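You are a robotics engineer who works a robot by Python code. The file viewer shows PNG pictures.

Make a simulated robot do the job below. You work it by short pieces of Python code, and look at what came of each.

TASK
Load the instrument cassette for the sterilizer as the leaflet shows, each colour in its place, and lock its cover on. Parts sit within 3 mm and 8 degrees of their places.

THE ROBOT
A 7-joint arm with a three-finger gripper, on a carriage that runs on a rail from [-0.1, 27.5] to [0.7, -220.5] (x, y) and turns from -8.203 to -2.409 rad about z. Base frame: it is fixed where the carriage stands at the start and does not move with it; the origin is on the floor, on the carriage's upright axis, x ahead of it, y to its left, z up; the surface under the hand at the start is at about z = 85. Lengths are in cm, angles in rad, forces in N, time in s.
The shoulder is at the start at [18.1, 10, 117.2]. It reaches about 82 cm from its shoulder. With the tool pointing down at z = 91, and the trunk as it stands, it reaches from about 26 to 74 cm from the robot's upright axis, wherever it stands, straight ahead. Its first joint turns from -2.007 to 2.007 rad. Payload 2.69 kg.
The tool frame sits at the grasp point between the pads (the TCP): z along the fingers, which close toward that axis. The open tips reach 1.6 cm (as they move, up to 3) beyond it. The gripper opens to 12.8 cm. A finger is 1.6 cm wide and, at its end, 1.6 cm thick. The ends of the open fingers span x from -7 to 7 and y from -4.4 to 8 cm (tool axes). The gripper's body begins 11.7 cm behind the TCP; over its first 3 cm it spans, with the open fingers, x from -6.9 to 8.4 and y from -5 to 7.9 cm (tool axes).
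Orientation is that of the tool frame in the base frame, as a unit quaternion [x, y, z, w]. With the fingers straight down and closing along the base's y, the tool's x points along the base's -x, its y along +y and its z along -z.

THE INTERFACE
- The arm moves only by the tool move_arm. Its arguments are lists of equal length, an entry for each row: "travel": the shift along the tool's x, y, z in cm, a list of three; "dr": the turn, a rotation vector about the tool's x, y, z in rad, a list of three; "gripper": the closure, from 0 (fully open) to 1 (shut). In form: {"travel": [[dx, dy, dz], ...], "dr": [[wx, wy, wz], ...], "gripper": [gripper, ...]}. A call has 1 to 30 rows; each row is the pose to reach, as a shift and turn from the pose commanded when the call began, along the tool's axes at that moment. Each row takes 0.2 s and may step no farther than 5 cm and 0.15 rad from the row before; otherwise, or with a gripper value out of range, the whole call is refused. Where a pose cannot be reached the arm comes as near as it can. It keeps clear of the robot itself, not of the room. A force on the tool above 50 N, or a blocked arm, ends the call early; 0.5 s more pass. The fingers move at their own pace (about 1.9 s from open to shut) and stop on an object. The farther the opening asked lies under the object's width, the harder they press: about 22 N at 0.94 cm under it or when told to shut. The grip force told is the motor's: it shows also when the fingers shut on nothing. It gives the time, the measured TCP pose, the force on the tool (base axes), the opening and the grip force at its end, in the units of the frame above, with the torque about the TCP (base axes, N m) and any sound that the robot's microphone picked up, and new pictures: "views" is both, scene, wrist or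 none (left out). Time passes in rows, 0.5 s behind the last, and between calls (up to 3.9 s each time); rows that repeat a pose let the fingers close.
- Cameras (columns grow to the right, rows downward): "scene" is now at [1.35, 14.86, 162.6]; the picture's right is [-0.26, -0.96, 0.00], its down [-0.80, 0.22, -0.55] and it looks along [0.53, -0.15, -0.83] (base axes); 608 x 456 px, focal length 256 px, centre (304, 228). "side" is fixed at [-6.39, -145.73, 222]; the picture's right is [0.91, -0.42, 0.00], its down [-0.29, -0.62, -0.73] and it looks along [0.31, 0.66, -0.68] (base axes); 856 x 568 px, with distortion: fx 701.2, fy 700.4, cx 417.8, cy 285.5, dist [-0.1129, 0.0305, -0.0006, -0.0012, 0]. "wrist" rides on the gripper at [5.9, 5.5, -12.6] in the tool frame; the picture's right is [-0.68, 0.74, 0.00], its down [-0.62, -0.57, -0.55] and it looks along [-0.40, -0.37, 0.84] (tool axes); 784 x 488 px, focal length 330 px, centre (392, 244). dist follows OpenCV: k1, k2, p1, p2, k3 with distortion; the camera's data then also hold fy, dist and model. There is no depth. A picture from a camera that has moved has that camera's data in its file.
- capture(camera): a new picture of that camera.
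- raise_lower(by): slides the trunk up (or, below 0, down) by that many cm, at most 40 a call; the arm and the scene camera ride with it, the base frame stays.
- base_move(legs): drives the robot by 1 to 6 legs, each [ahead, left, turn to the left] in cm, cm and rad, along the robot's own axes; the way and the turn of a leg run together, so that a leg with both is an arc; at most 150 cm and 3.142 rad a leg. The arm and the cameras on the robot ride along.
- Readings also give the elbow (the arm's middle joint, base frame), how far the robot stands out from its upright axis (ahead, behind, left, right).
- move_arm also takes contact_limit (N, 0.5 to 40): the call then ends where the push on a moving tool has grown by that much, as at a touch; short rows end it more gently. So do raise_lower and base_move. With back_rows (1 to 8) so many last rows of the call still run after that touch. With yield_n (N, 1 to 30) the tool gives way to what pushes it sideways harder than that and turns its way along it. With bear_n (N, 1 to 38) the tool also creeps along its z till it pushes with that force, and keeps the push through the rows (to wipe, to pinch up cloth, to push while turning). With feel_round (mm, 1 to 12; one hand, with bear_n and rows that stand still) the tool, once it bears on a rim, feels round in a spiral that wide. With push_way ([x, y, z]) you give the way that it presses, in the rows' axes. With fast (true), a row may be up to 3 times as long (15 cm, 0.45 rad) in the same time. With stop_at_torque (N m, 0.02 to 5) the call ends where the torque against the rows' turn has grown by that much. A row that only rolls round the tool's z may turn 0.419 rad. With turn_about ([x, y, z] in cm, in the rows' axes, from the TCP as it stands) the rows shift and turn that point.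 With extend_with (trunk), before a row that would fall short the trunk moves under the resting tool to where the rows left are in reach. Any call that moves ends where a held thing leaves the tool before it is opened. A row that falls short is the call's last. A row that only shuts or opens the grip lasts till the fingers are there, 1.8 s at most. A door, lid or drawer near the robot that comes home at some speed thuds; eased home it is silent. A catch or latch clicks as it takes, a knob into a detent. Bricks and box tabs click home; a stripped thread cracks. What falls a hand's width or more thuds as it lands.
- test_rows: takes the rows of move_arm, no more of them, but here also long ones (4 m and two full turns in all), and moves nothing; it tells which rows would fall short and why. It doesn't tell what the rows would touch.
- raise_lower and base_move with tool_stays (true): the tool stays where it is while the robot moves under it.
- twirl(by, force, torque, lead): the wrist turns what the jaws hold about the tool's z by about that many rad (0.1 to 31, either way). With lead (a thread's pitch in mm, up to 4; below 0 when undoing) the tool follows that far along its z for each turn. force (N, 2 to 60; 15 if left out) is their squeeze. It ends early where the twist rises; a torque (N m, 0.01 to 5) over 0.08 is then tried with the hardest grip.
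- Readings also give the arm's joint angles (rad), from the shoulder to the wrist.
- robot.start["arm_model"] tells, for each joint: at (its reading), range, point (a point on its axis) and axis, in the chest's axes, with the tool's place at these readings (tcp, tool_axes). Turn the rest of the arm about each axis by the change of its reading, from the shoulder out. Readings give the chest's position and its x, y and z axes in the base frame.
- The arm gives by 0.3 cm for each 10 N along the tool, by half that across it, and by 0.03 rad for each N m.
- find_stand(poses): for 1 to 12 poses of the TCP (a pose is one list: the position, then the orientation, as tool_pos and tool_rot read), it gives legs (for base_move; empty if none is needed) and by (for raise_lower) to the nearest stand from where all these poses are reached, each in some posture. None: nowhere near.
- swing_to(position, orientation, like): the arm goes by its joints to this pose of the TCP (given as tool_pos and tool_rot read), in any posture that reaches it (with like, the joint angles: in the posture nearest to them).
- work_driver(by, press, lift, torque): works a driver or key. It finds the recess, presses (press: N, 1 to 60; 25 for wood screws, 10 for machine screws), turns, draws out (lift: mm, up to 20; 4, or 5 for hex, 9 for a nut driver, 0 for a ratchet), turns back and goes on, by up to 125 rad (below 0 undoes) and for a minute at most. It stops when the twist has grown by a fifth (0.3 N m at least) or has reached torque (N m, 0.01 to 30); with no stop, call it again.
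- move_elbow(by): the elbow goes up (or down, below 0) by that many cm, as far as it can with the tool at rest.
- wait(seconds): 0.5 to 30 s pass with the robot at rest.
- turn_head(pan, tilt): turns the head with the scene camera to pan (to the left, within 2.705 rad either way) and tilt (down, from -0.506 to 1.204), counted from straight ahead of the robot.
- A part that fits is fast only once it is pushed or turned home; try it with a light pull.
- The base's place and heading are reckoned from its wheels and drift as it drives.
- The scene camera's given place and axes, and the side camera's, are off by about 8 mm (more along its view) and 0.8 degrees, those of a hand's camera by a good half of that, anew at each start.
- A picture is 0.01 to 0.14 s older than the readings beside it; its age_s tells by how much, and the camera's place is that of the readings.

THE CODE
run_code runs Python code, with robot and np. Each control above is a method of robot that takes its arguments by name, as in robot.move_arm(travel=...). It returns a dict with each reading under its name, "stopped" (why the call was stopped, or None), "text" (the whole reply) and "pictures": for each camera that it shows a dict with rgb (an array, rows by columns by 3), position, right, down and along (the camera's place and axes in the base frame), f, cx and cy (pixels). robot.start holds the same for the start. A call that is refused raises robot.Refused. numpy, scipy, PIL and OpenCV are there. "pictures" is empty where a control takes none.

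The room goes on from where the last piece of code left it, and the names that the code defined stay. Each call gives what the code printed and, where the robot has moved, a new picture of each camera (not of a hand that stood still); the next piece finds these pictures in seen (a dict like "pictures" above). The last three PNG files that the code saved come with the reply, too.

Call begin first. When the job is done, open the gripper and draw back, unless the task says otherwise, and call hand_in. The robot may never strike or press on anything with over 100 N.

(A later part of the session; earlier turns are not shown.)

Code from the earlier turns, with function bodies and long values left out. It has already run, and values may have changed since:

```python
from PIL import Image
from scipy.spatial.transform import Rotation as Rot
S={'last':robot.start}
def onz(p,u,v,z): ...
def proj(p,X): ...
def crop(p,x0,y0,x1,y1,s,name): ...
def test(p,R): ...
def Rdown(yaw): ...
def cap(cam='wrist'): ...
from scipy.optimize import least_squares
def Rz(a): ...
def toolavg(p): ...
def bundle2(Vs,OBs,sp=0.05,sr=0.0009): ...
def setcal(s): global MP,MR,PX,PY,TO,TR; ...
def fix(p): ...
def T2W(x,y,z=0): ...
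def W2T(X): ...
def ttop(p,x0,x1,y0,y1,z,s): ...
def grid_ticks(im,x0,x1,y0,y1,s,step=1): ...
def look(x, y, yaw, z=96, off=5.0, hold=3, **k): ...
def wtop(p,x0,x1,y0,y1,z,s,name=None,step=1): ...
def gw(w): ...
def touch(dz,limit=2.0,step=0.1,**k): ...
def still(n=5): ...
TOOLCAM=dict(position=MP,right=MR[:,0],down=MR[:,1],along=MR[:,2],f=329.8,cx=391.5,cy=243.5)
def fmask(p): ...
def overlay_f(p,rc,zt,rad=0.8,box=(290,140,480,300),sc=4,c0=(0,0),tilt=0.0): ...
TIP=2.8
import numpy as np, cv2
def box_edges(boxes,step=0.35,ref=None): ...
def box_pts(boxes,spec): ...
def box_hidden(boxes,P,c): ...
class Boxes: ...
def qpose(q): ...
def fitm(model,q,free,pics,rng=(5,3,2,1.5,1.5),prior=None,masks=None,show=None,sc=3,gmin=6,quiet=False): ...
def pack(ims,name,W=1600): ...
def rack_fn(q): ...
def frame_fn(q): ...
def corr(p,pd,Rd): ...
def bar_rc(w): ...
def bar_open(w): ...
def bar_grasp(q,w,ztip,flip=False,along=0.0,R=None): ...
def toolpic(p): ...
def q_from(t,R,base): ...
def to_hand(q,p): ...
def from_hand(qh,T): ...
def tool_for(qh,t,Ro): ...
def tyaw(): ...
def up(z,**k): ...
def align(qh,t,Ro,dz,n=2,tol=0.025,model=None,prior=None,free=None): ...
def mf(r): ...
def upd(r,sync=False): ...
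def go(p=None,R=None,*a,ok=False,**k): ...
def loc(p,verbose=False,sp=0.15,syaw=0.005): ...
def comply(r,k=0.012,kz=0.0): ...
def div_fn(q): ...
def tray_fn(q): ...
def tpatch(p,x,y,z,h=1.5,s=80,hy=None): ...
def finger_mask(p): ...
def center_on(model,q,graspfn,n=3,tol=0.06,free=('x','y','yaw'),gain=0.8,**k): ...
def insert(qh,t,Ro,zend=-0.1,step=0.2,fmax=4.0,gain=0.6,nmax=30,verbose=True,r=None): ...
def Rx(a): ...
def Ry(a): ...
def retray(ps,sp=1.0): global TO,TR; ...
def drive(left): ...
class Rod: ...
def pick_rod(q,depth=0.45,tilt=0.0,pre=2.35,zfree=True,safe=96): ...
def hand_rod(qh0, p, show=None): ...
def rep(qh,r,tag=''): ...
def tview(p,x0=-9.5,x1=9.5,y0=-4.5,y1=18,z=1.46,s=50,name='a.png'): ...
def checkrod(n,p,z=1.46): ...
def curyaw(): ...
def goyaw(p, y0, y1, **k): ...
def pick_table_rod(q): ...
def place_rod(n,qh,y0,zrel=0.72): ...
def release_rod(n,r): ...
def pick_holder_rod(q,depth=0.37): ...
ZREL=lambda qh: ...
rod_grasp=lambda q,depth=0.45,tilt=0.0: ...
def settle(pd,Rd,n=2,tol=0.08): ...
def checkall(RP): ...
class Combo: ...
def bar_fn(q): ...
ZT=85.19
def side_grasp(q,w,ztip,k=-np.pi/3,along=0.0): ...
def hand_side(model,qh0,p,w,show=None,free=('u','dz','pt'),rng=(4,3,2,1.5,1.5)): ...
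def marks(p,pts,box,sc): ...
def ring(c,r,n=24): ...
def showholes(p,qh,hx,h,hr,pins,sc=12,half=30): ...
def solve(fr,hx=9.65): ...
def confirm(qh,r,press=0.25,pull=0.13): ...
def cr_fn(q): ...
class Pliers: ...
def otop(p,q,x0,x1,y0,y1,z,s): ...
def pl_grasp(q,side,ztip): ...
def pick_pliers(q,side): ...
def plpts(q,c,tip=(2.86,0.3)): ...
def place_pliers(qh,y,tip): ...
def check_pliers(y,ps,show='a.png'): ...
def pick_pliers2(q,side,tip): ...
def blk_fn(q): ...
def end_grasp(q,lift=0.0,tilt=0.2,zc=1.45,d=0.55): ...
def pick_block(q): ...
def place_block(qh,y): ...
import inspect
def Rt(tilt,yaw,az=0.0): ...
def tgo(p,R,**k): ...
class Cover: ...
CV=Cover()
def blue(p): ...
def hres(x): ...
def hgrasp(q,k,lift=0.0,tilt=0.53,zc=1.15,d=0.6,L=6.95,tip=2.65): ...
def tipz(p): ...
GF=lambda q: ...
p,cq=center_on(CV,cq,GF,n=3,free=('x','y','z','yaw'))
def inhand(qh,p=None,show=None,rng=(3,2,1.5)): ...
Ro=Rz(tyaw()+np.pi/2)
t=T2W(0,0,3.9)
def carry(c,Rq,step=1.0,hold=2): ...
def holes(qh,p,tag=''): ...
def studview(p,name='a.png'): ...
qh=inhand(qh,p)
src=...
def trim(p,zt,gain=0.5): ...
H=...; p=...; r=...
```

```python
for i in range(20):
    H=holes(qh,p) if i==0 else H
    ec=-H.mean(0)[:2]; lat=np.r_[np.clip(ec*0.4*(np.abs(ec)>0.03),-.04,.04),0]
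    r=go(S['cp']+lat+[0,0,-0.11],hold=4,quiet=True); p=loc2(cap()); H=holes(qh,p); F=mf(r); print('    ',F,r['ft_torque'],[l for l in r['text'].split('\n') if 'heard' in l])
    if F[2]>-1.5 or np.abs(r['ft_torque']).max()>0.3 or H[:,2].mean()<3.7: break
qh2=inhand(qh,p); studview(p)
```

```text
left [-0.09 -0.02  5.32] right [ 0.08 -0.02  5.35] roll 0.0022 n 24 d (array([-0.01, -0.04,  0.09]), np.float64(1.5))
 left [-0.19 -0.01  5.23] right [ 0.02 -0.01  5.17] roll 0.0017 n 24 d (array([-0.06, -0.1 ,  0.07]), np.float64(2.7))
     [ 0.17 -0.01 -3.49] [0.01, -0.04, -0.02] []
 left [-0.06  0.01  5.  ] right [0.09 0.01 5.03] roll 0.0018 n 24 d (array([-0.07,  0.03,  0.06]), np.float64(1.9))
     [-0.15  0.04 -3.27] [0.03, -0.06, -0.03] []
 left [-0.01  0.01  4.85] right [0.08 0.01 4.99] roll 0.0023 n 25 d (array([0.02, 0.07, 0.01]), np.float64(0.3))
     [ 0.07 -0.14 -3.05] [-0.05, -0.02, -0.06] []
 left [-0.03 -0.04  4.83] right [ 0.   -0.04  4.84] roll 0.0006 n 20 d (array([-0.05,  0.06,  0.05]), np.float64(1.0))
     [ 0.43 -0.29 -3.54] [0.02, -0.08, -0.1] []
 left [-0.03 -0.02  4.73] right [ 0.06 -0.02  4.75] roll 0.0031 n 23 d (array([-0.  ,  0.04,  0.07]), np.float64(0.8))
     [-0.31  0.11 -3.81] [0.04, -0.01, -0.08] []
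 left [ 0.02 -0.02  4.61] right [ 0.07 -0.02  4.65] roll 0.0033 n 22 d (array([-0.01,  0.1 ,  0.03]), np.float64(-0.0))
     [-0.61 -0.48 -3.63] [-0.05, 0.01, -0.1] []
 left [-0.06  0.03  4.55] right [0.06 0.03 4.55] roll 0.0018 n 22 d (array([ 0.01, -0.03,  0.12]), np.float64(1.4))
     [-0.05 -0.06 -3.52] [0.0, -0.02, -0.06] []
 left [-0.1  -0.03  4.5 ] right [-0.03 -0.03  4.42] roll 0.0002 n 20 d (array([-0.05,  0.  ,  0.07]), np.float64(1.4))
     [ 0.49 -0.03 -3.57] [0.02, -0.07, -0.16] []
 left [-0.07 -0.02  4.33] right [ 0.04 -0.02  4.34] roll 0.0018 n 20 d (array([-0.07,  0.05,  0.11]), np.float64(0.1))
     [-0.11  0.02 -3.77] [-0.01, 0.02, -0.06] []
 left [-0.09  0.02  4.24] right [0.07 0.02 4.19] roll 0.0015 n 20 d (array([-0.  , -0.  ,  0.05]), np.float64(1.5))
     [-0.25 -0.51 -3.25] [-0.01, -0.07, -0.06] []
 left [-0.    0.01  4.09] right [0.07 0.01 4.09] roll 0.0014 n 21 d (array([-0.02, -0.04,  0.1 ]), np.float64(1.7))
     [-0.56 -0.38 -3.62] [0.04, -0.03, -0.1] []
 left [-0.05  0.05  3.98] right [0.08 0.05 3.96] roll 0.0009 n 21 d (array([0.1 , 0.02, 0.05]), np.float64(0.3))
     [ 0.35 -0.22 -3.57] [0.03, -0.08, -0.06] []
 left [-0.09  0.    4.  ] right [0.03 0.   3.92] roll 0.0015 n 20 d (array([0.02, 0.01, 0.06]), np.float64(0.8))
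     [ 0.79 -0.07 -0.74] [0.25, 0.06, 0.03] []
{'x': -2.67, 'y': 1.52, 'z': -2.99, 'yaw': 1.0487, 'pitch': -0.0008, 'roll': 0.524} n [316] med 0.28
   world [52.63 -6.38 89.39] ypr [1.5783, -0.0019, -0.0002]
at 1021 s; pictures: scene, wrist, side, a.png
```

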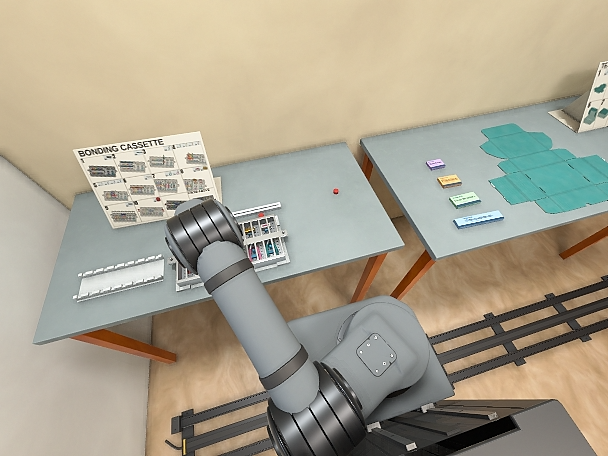

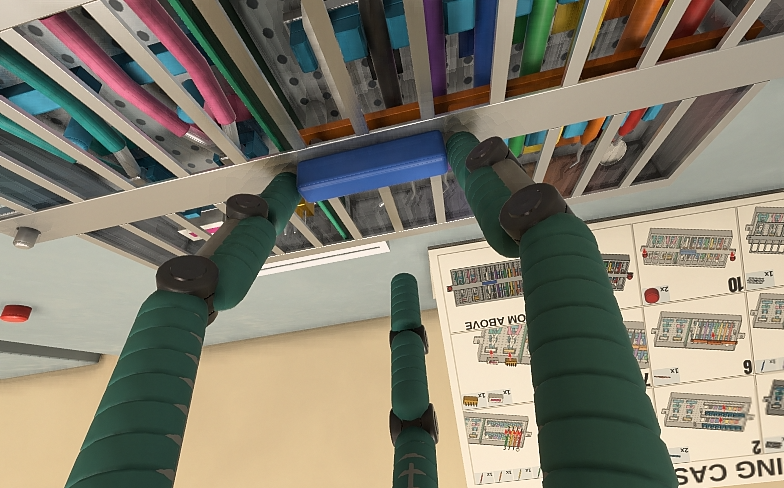

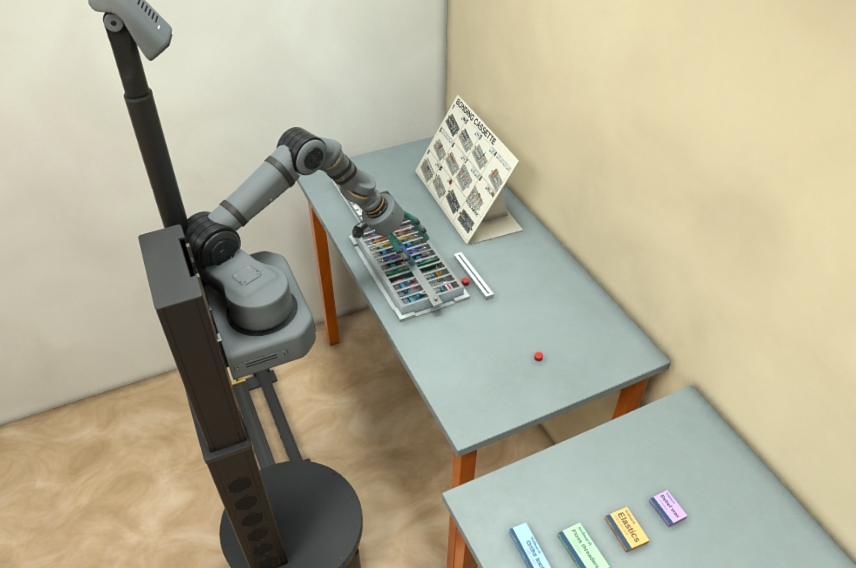

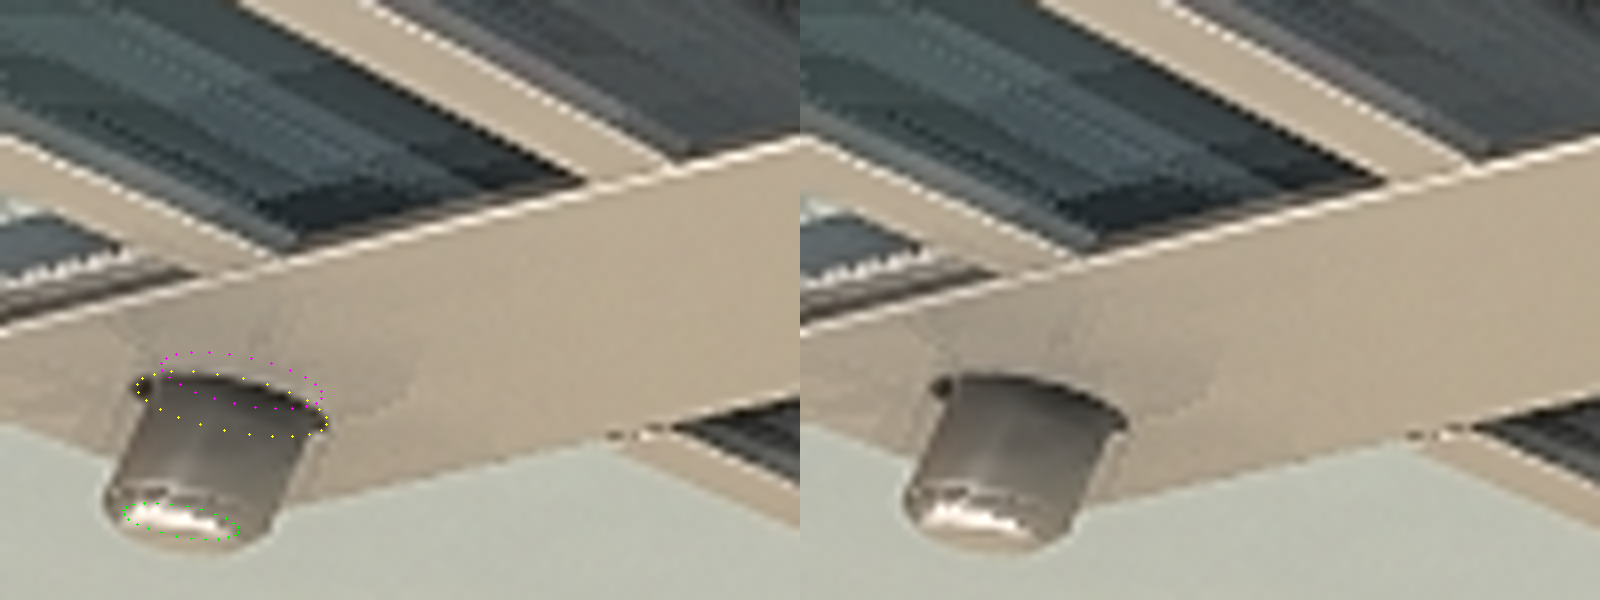

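```python
r=go(S['cp']+[0,0,-0.06],hold=4,quiet=True); p=loc2(cap()); holes(qh,p); print(mf(r),r['ft_torque'])
r=go(g=gw(8.1),hold=3,quiet=True); print(r['gripper_width'],mf(r))
r=go(g=gw(9.3),hold=4,quiet=True); print(r['gripper_width'],mf(r))
r=go(S['cp']+[0,0,3],step=0.4,hold=2,quiet=True); print(mf(r),r['joint angles'])
p=loc2(cap(),True); p['w']=7.99; c=T2W(0,0,3.95); q=fitm(CV,dict(cq,x=c[0],y=c[1],z=c[2],yaw=tyaw()+np.pi/2),['x','y','z','yaw','pitch','roll'],[p],rng=(2,1.5)); print(W2T(qpose(q)[0]),q['yaw']-tyaw()-np.pi/2)
r=up(99,step=1.0); print(r['joint angles'])
```

```text
left [-0.11 -0.04  4.02] right [-0.01 -0.04  3.9 ] roll -0.0001 n 18 d (array([-0.11, -0.01,  0.02]), np.float64(0.8))
[1.04 1.18 2.54] [0.32, -0.04, 0.01]
8.3 [ 1.19 -0.29 -2.91]
9.26 [ 0.21  0.29 -0.26]
[-0.15 -0.13 -0.13] [-1.909, 1.55, 0.969, 1.595, -1.204, 0.218, 0.869]
loc n 18 d [-0.03 -0.08  0.02] [0.05 0.72 0.45] rms 0.30
{'x': 52.64, 'y': -6.42, 'z': 89.35, 'yaw': 1.5755, 'pitch': -0.0004, 'roll': -0.0013} n [325] med 0.30
[-0.04 -0.04  3.92] 0.0005696180580168075
[-1.838, 1.477, 0.878, 1.674, -1.155, 0.225, 0.819]
at 1028 s; pictures: scene, wrist, side
```

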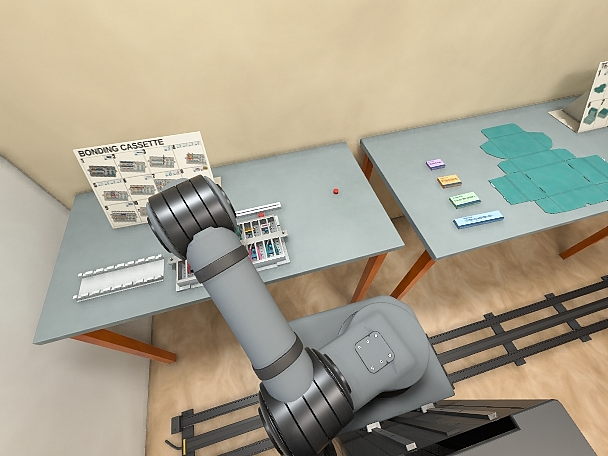

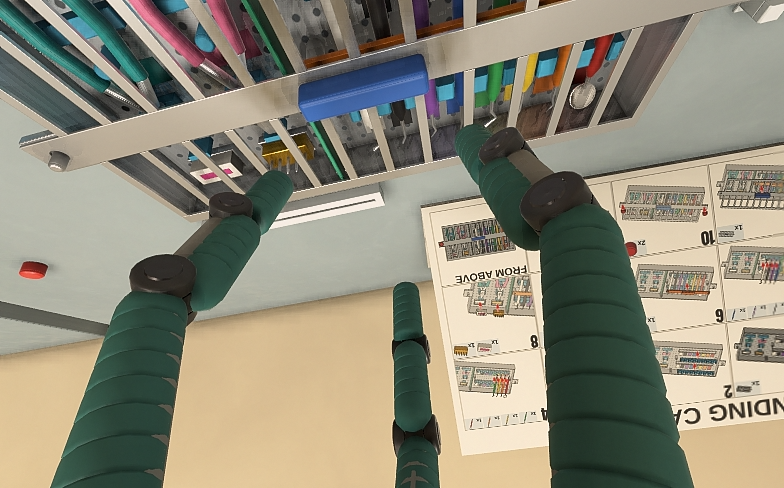

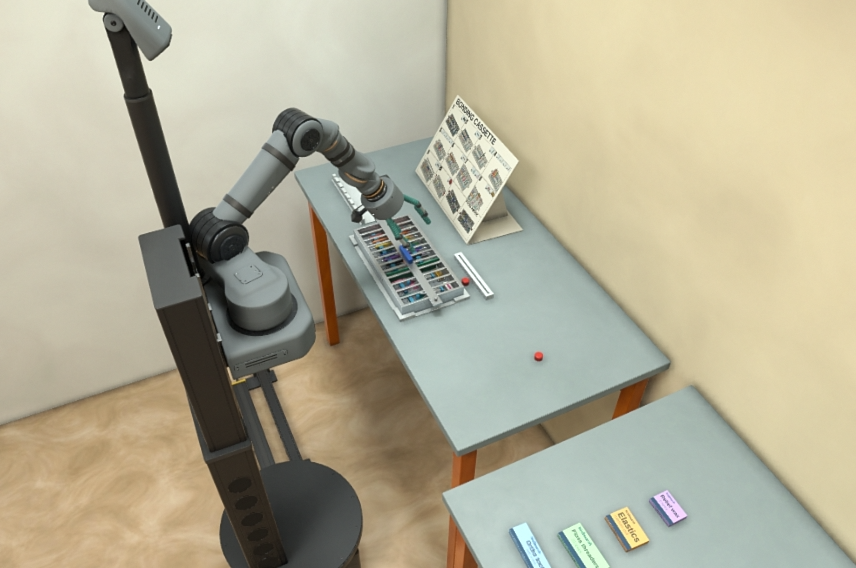

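```python
r=tgo([60,10,99],Rt(0.35,0.78),g=gw(12.8),step=1.5,ang=0.06,hold=3); print(r['joint angles'])
p=fix(cap())
Image.fromarray(cv2.resize(cv2.rotate(p['rgb'],cv2.ROTATE_180),None,fx=2,fy=2,interpolation=cv2.INTER_CUBIC)).save('a.png')
```

```text
[-1.009, 0.271, 1.075, 1.091, -0.574, 0.862, -0.047]
at 1031 s; pictures: scene, wrist, side, a.png
```

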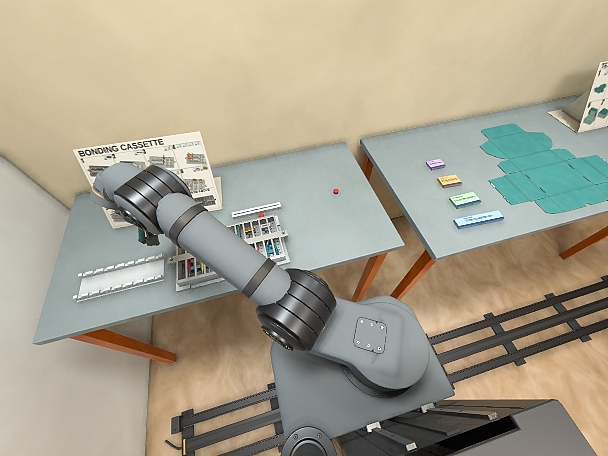

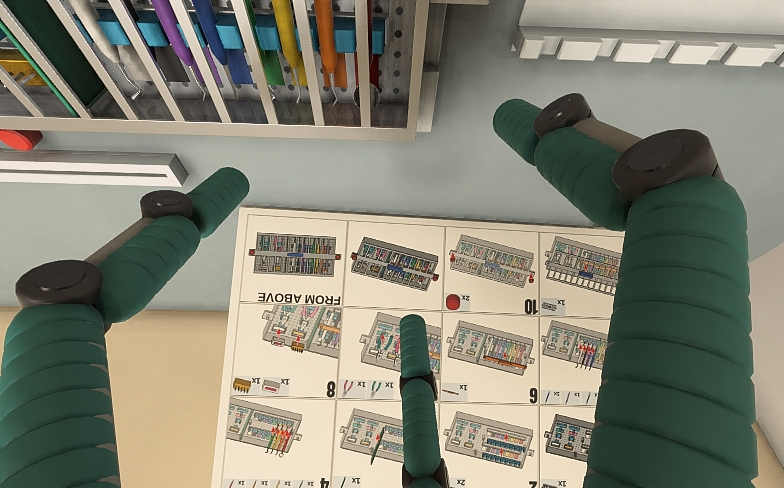

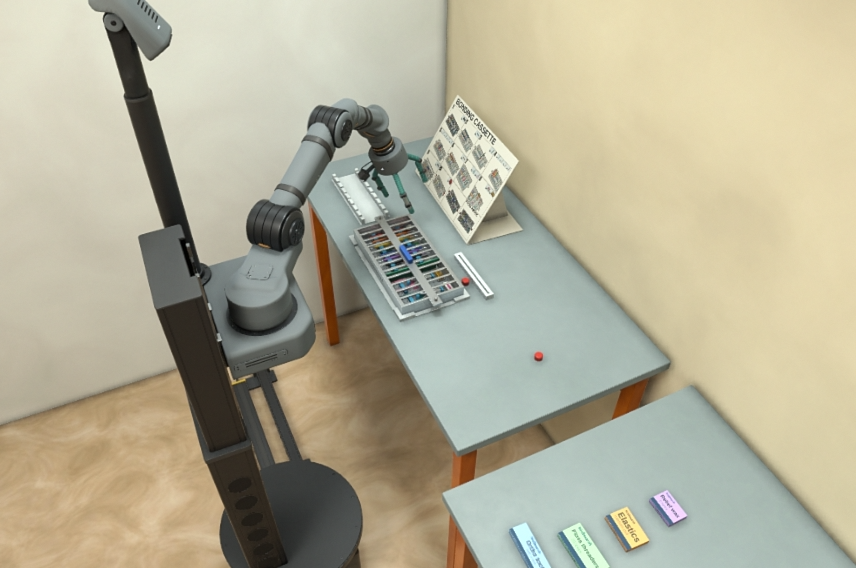

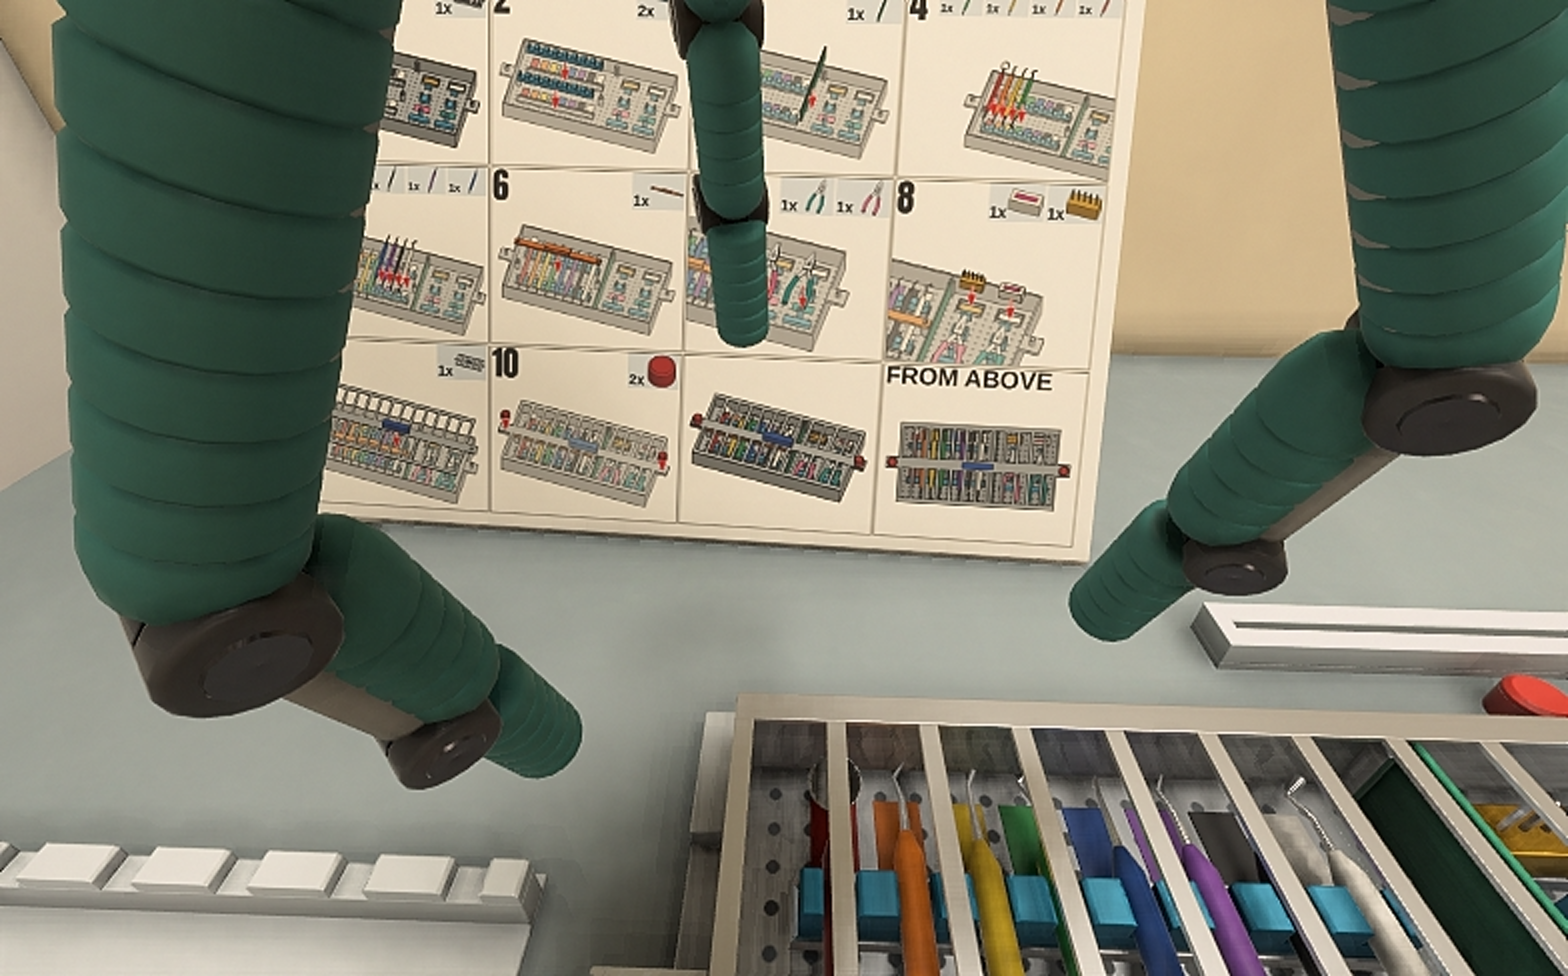

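```python
r=tgo([60,-12,98],Rdown(0.78),g=gw(6.5),step=2,ang=0.08); print(r['joint angles'])
K1=[look(65.2,-19.5,0.78,z=95.5,off=1.0)]
K1.append(look(65.2,-19.5,2.3,z=95.5,off=5.0))
go([62,-22,97],Rdown(0.7),quiet=True)
K1.append(look(65.2,-19.5,-0.78,z=95.5,off=5.0))
K2=[look(69,-52,-0.78,z=93,off=8.0)]
K2.append(look(69,-52,0.78,z=93,off=8.0))
print(S['last']['joint angles'])
pack([wtop(K1[1],58,72,-27,-12,ZT,50),wtop(K1[2],58,72,-27,-12,ZT,50)],'a.png')
ims=[]
for p,c in [(p,[65.2,-19.5,ZT+.8]) for p in K1]+[(p,[69,-52,ZT+.8]) for p in K2]:
    u,v=proj(p,np.array(c)).astype(int); ims.append(crop(p,max(u-40,0),max(v-40,0),u+40,v+40,6,'b.png'))
pack(ims,'b.png')
```

```text
[-0.66, 0.326, 0.904, 1.452, -0.239, 0.916, -0.698]
[0.272, -0.026, 1.234, 0.93, -0.316, 1.148, -1.342]
at 1052 s; pictures: scene, wrist, side, a.png, b.png
```

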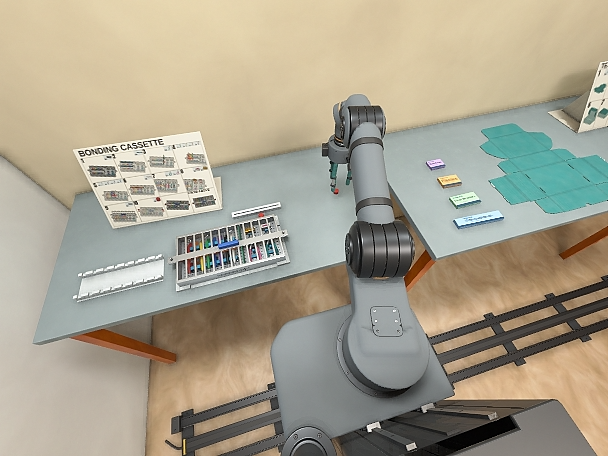

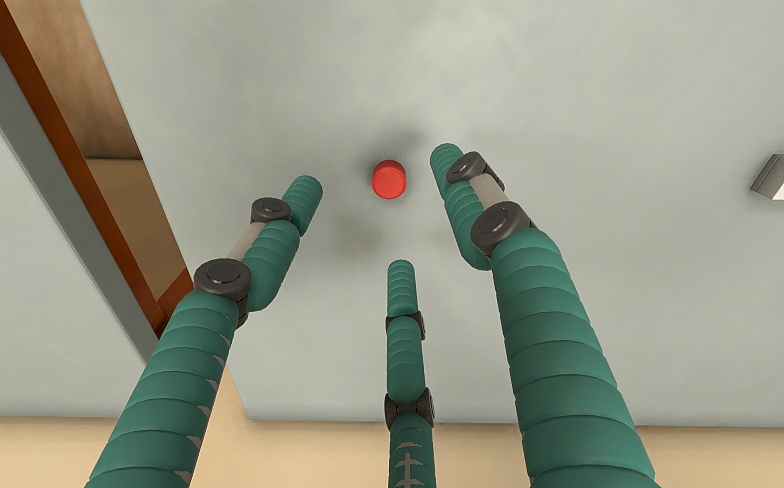

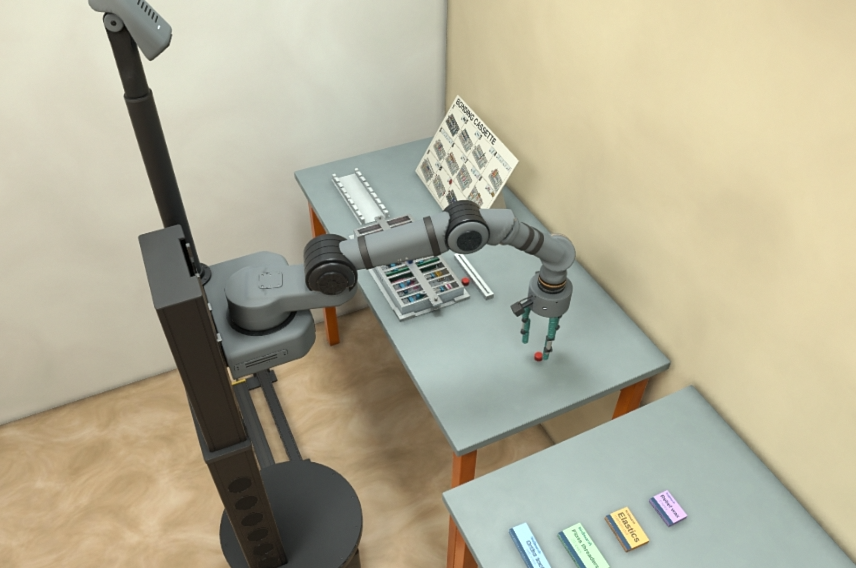

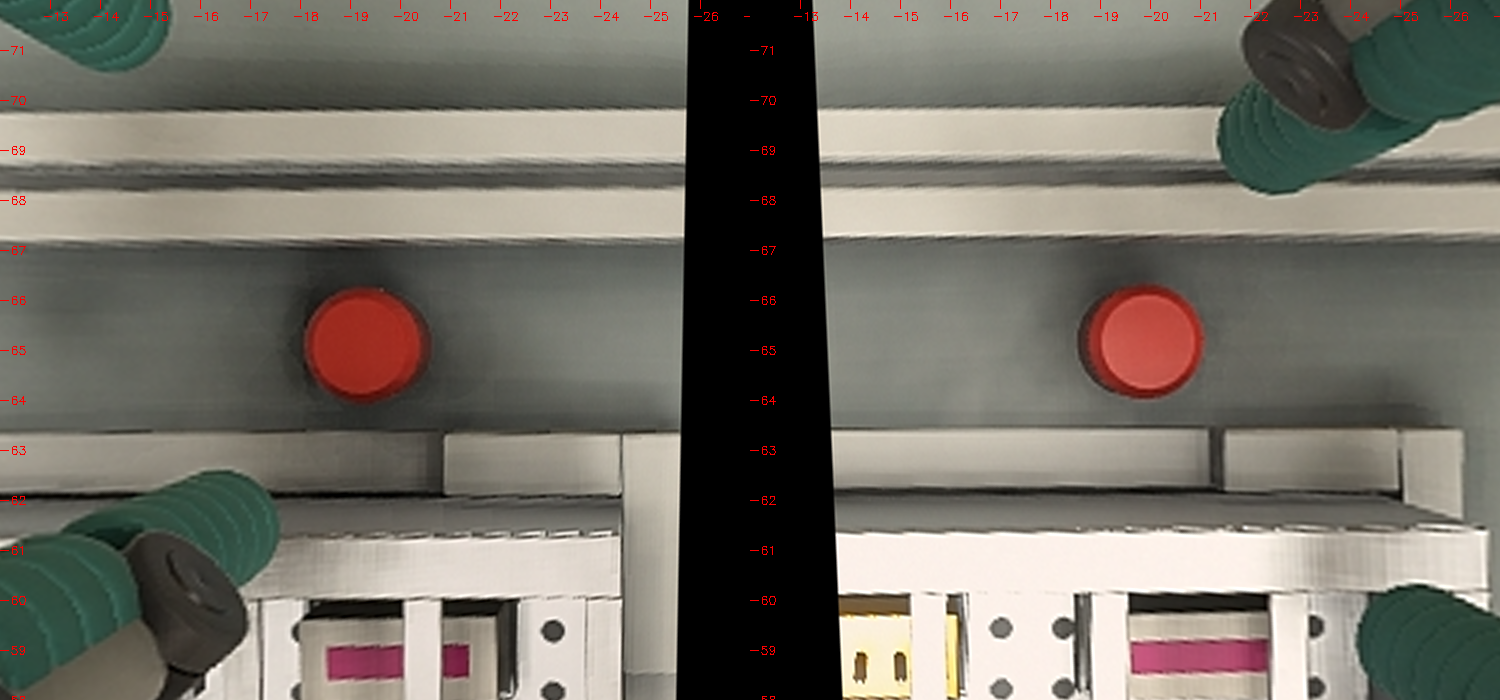

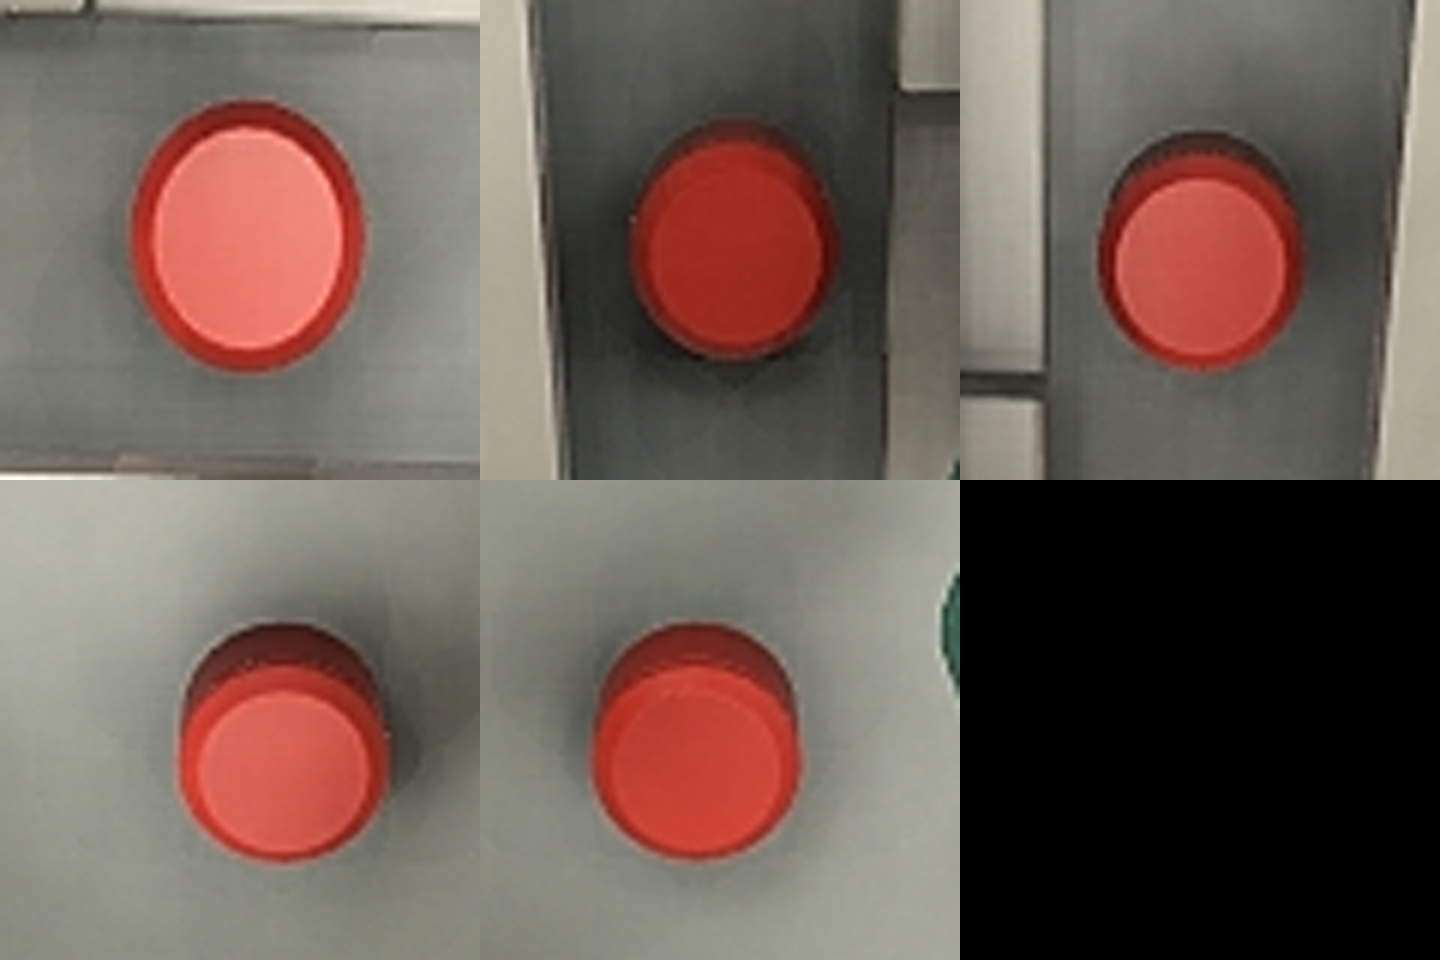

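```python
class Cap:
    def pts(s,q,c,vis=False):
        n=40; a=np.arange(n)*2*np.pi/n; N=np.c_[np.cos(a),np.sin(a),0*a]; T=np.c_[-np.sin(a),np.cos(a),0*a]; P=[];V=[]
        for r_,z,k in((q['r'],0,0),(q['r'],q['h']-q['c'],1),(q['rt'],q['h'],2)):
            X=N*r_+[0,0,z]; P.append(X)
            if vis:
                d=c-X; d/=np.linalg.norm(d,axis=1,keepdims=True); f=(d*N).sum(1)
                nc=N*q['c']+[0,0,q['r']-q['rt']]; nc/=np.linalg.norm(nc,axis=1,keepdims=True); fc=(d*nc).sum(1)
                V.append(f>0.08 if k==0 else (fc>0.15) if k==1 else np.ones(n,bool))
        return (np.vstack(P),np.tile(T,(3,1)),np.concatenate(V)) if vis else (np.vstack(P),np.tile(T,(3,1)))
KP=Cap()
k1=dict(x=65.15,y=-19.55,z=ZT,yaw=0,r=1.1,rt=0.88,h=1.6,c=0.22)
k1=fitm(KP,k1,['x','y','r','rt','h','c'],K1,rng=(2,1.5,1.5),gmin=4,show='a.png',sc=6)
c=onz(K2[1],388.5,183,ZT+1.6); print(c)
k2=dict(k1,x=c[0],y=c[1]); k2=fitm(KP,k2,['x','y'],K2,rng=(3,2,1.5),gmin=4)
k2=fitm(KP,k2,['x','y','r','rt','h','c'],K2,rng=(1.5,1.5),gmin=4,show='b.png',sc=6)
p=K2[1]; pack([grid_px(p,230,180,320,260,6) if 'grid_px' in globals() else crop(p,230,180,320,260,6,'c.png'),crop(p,420,135,510,215,6,'c.png'),crop(p,365,255,445,355,5,'c.png')],'c.png'); print(p['w'])
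```

```text
{'x': 65.14, 'y': -19.55, 'r': 1.06, 'rt': 0.87, 'h': 1.7, 'c': 0.27} n [78, 89, 92] med 0.33
[ 69.12 -52.28  86.79]
{'x': 69.23, 'y': -52.27} n [82, 94] med 0.41
{'x': 69.33, 'y': -52.28, 'r': 1.09, 'rt': 0.92, 'h': 1.52, 'c': 0.35} n [82, 84] med 0.25
6.5
at 1052 s; pictures: a.png, b.png, c.png
```

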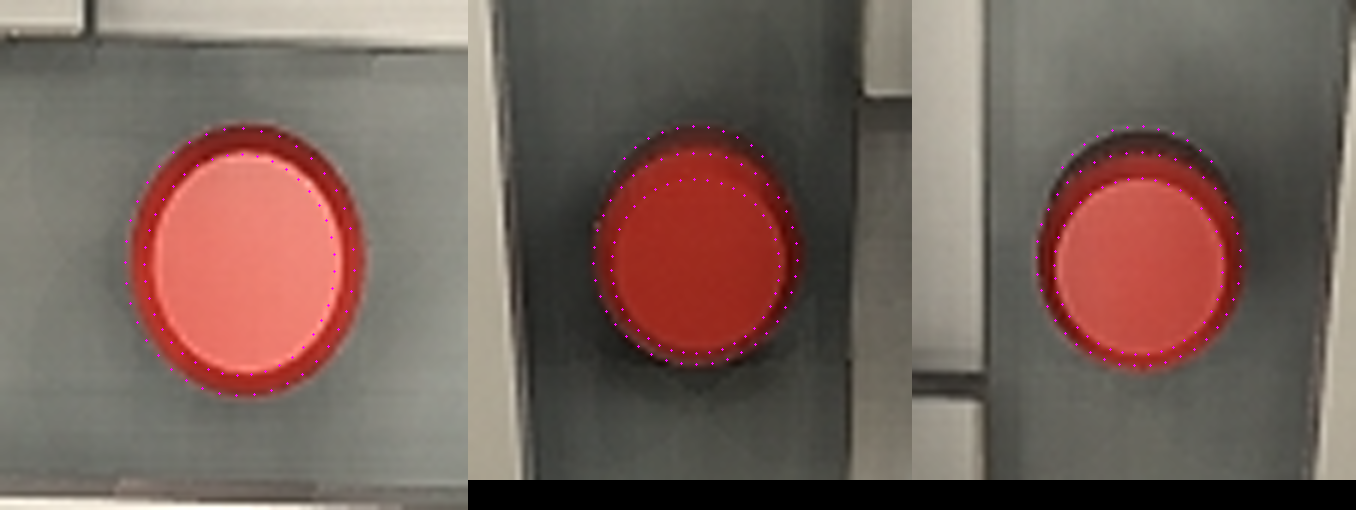

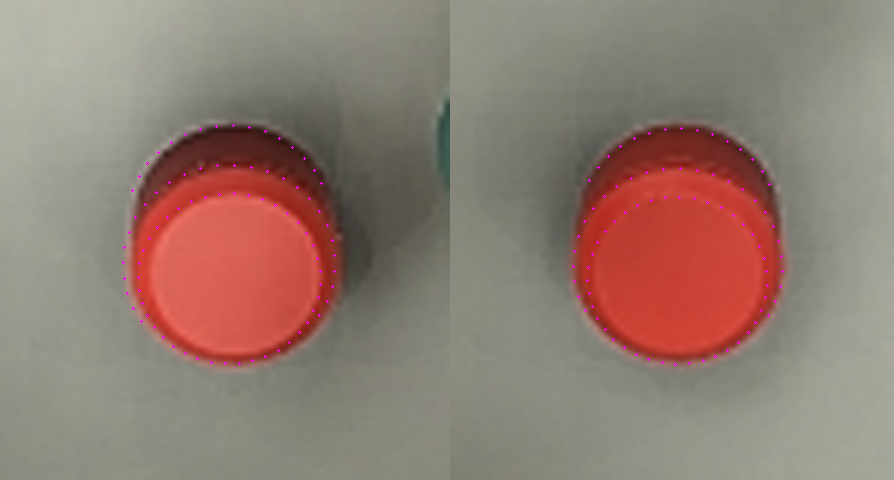

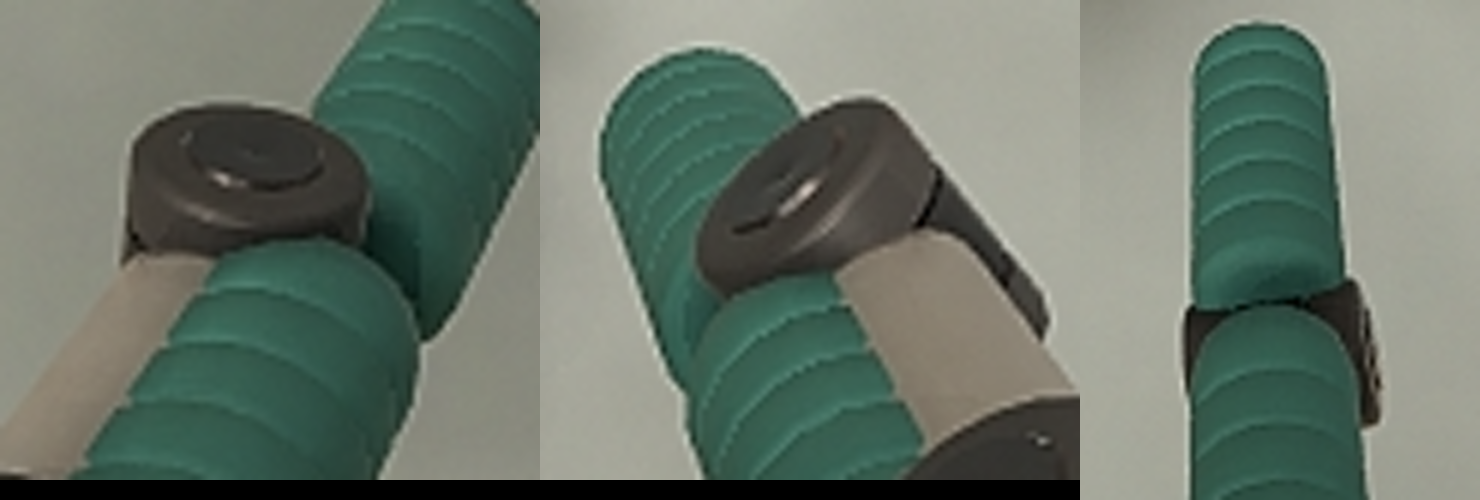

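```python
rc=6.5/2+0.8
def kres(x):
    out=[]
    for a,sg,uv in((330,1,(271.6,204.9)),(90,-1,(462.1,163.3))):
        u=np.array([np.cos(np.radians(a)),np.sin(np.radians(a)),0]); tg=np.array([-u[1],u[0],0])*sg
        out.append(proj(TOOLCAM,u*(rc+x[0])+tg*x[2]+[0,0,x[1]])-uv)
    return np.concatenate(out)
s=least_squares(kres,[0.2,-1.2,1.0]); print('knuckle',s.x,s.fun)
u=np.array([np.cos(np.radians(330)),np.sin(np.radians(330)),0]); tg=np.array([-u[1],u[0],0]); a=np.arange(40)*np.pi/20
for R_ in (0.7,0.8,0.9):
    uv=proj(TOOLCAM,u*(rc+s.x[0])+tg*(s.x[2]-0.1)+[0,0,s.x[1]]+R_*(np.outer(np.cos(a),u)+np.outer(np.sin(a),[0,0,1]))); print(R_,uv[:,0].min(),uv[:,0].max(),'seen 251.3..291.3')
for k in (k1,k2): k.update(r=1.08,rt=0.89,h=1.6,c=0.3)
k2=fitm(KP,k2,['x','y'],K2,rng=(2,1.5),gmin=4)
def cgrasp(q,yaw,ztip=0.45,lift=0.0): return np.array([q['x'],q['y'],q['z']+ztip+TIP+lift]),Rdown(yaw)
pg,Rg=cgrasp(k2,-0.78); print(test(pg,Rg))
tgo(pg+[0,0,4],Rg,g=gw(3.6),step=2,ang=0.12)
tgo(pg+[0,0,2],Rg,step=0.7,hold=3)
p,k2=center_on(KP,k2,lambda q:cgrasp(q,-0.78,lift=1.8),n=1,free=('x','y'),gmin=4)
go(S['cp']+[0,0,-1.6],step=0.3,contact_limit=3,hold=2,quiet=True)
p,k2=center_on(KP,k2,lambda q:cgrasp(q,-0.78),n=3,free=('x','y'),gmin=4,tol=0.05)
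fitm(KP,k2,['x','y'],[p],rng=(2,1.5),gmin=4,show='a.png',sc=8); print(mf(S['last']))
```

```text
knuckle [ 0.76 -0.95  0.8 ] [-0.04 -0.2   0.04  0.18]
0.7 252.20176251276746 289.5856882429532 seen 251.3..291.3
0.8 249.40205961812026 292.1329082581167 seen 251.3..291.3
0.9 246.5842053661607 294.66452432975376 seen 251.3..291.3
{'x': 69.31, 'y': -52.27} n [90, 87] med 0.49
every row is in reach
centre err [ 0.08  0.18 -0.1 ] mrad [-2.9  -1.04 -5.07]
centre err [-0.07 -0.01 -0.06] mrad [-2.82 -2.01  3.36]
centre err [-0.09 -0.02 -0.34] mrad [-3.11 -1.46  4.42]
centre err [-0.1  -0.   -0.01] mrad [-3.58 -1.55  3.91]
centre err [-0.   -0.07 -0.09] mrad [-3.16 -0.77  3.07]
centre err [0.05 0.05 0.09] mrad [-2.61 -1.02  2.83]
{'x': 69.31, 'y': -52.25} n [71] med 0.25
[-0.07  0.4   0.36]
at 1062 s; pictures: scene, wrist, side, a.png
```

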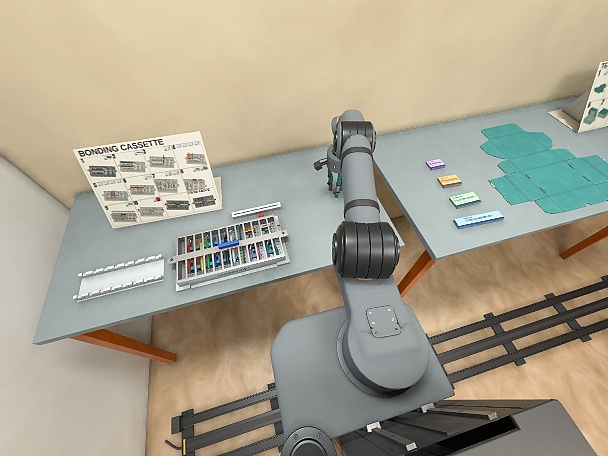

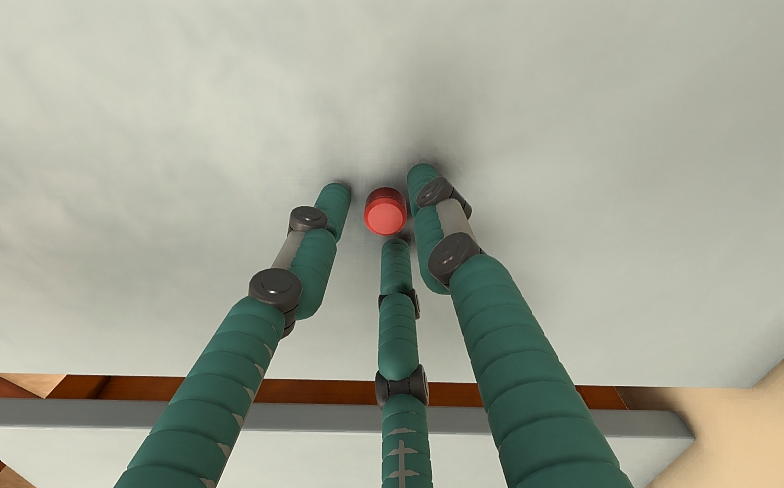

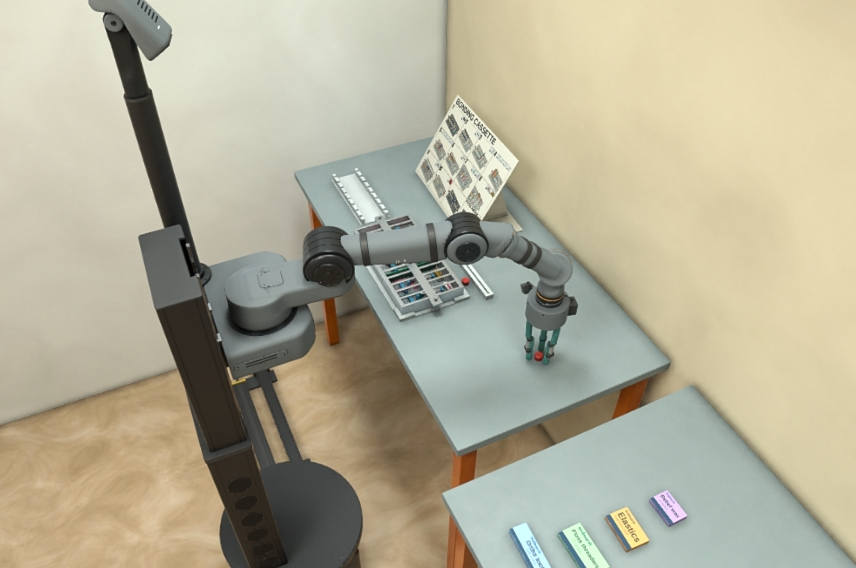

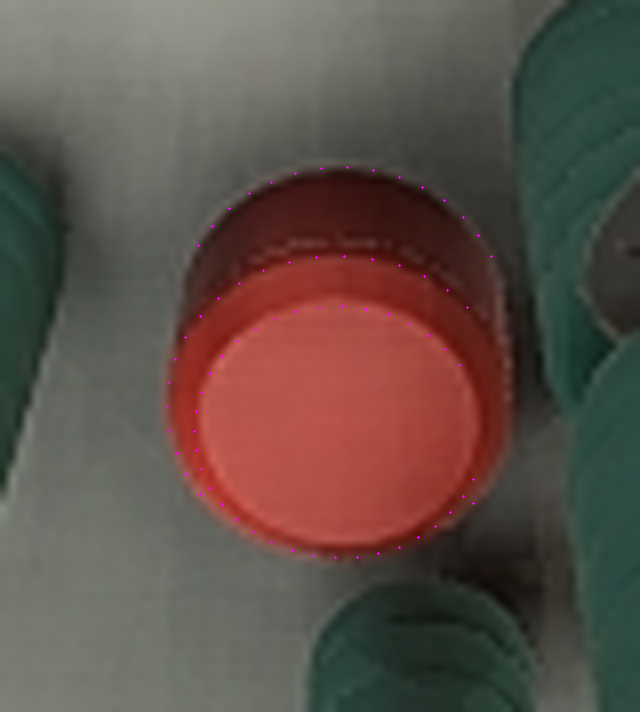

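```python
r=go(g=gw(2.5),hold=2,quiet=True); print(r['gripper_width'],r['finger_force'],mf(r))
r=go(g=gw(1.2),hold=4,quiet=True); print(r['gripper_width'],r['finger_force'],mf(r))
p=fix(cap()); kk=fitm(KP,k2,['x','y'],[p],rng=(2,1.5),gmin=4); qh=to_hand(kk,p); print(qh)
r=go(S['cp']+[0,0,2.0],step=0.4,hold=3,quiet=True); print(r['gripper_width'],r['finger_force'],mf(r))
p=fix(cap()); fitm(KP,qh,['x','y','z','pitch','roll'],[toolpic(p)],rng=(2,1.5),gmin=4); fitm(KP,qh,['x','y'],[toolpic(p)],rng=(2,1.5),gmin=4,show='a.png',sc=8)
up(97,step=1.5)
tgo([53,-27,97],Rdown(-0.78),step=2.0,hold=3)
print(S['last']['joint angles'])
```

```text
2.47 0.0 [ 0.15 -0.06  0.27]
2.13 18.5 [-0.2  -0.23  0.17]
{'x': 69.25, 'y': -52.26} n [41] med 0.27
{'x': np.float64(-0.029131739735888364), 'y': np.float64(0.018171899830119742), 'z': np.float64(-3.1553326581256083), 'yaw': np.float64(0.7827839962249707), 'r': 1.08, 'rt': 0.89, 'h': 1.6, 'c': 0.3, 'pitch': np.float64(-0.0010517902159361547), 'roll': np.float64(-0.0025552812805066383)}
2.13 18.5 [-0.04 -0.02  0.27]
{'x': -0.02, 'y': -0.02, 'z': -3.1, 'pitch': 0.0223, 'roll': -0.0643} n [41] med 0.12
{'x': -0.05, 'y': 0.06} n [40] med 0.30
[-0.607, 0.611, 0.7, 2.016, -0.117, 0.494, 0.641]
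at 1072 s; pictures: scene, wrist, side, a.png
```

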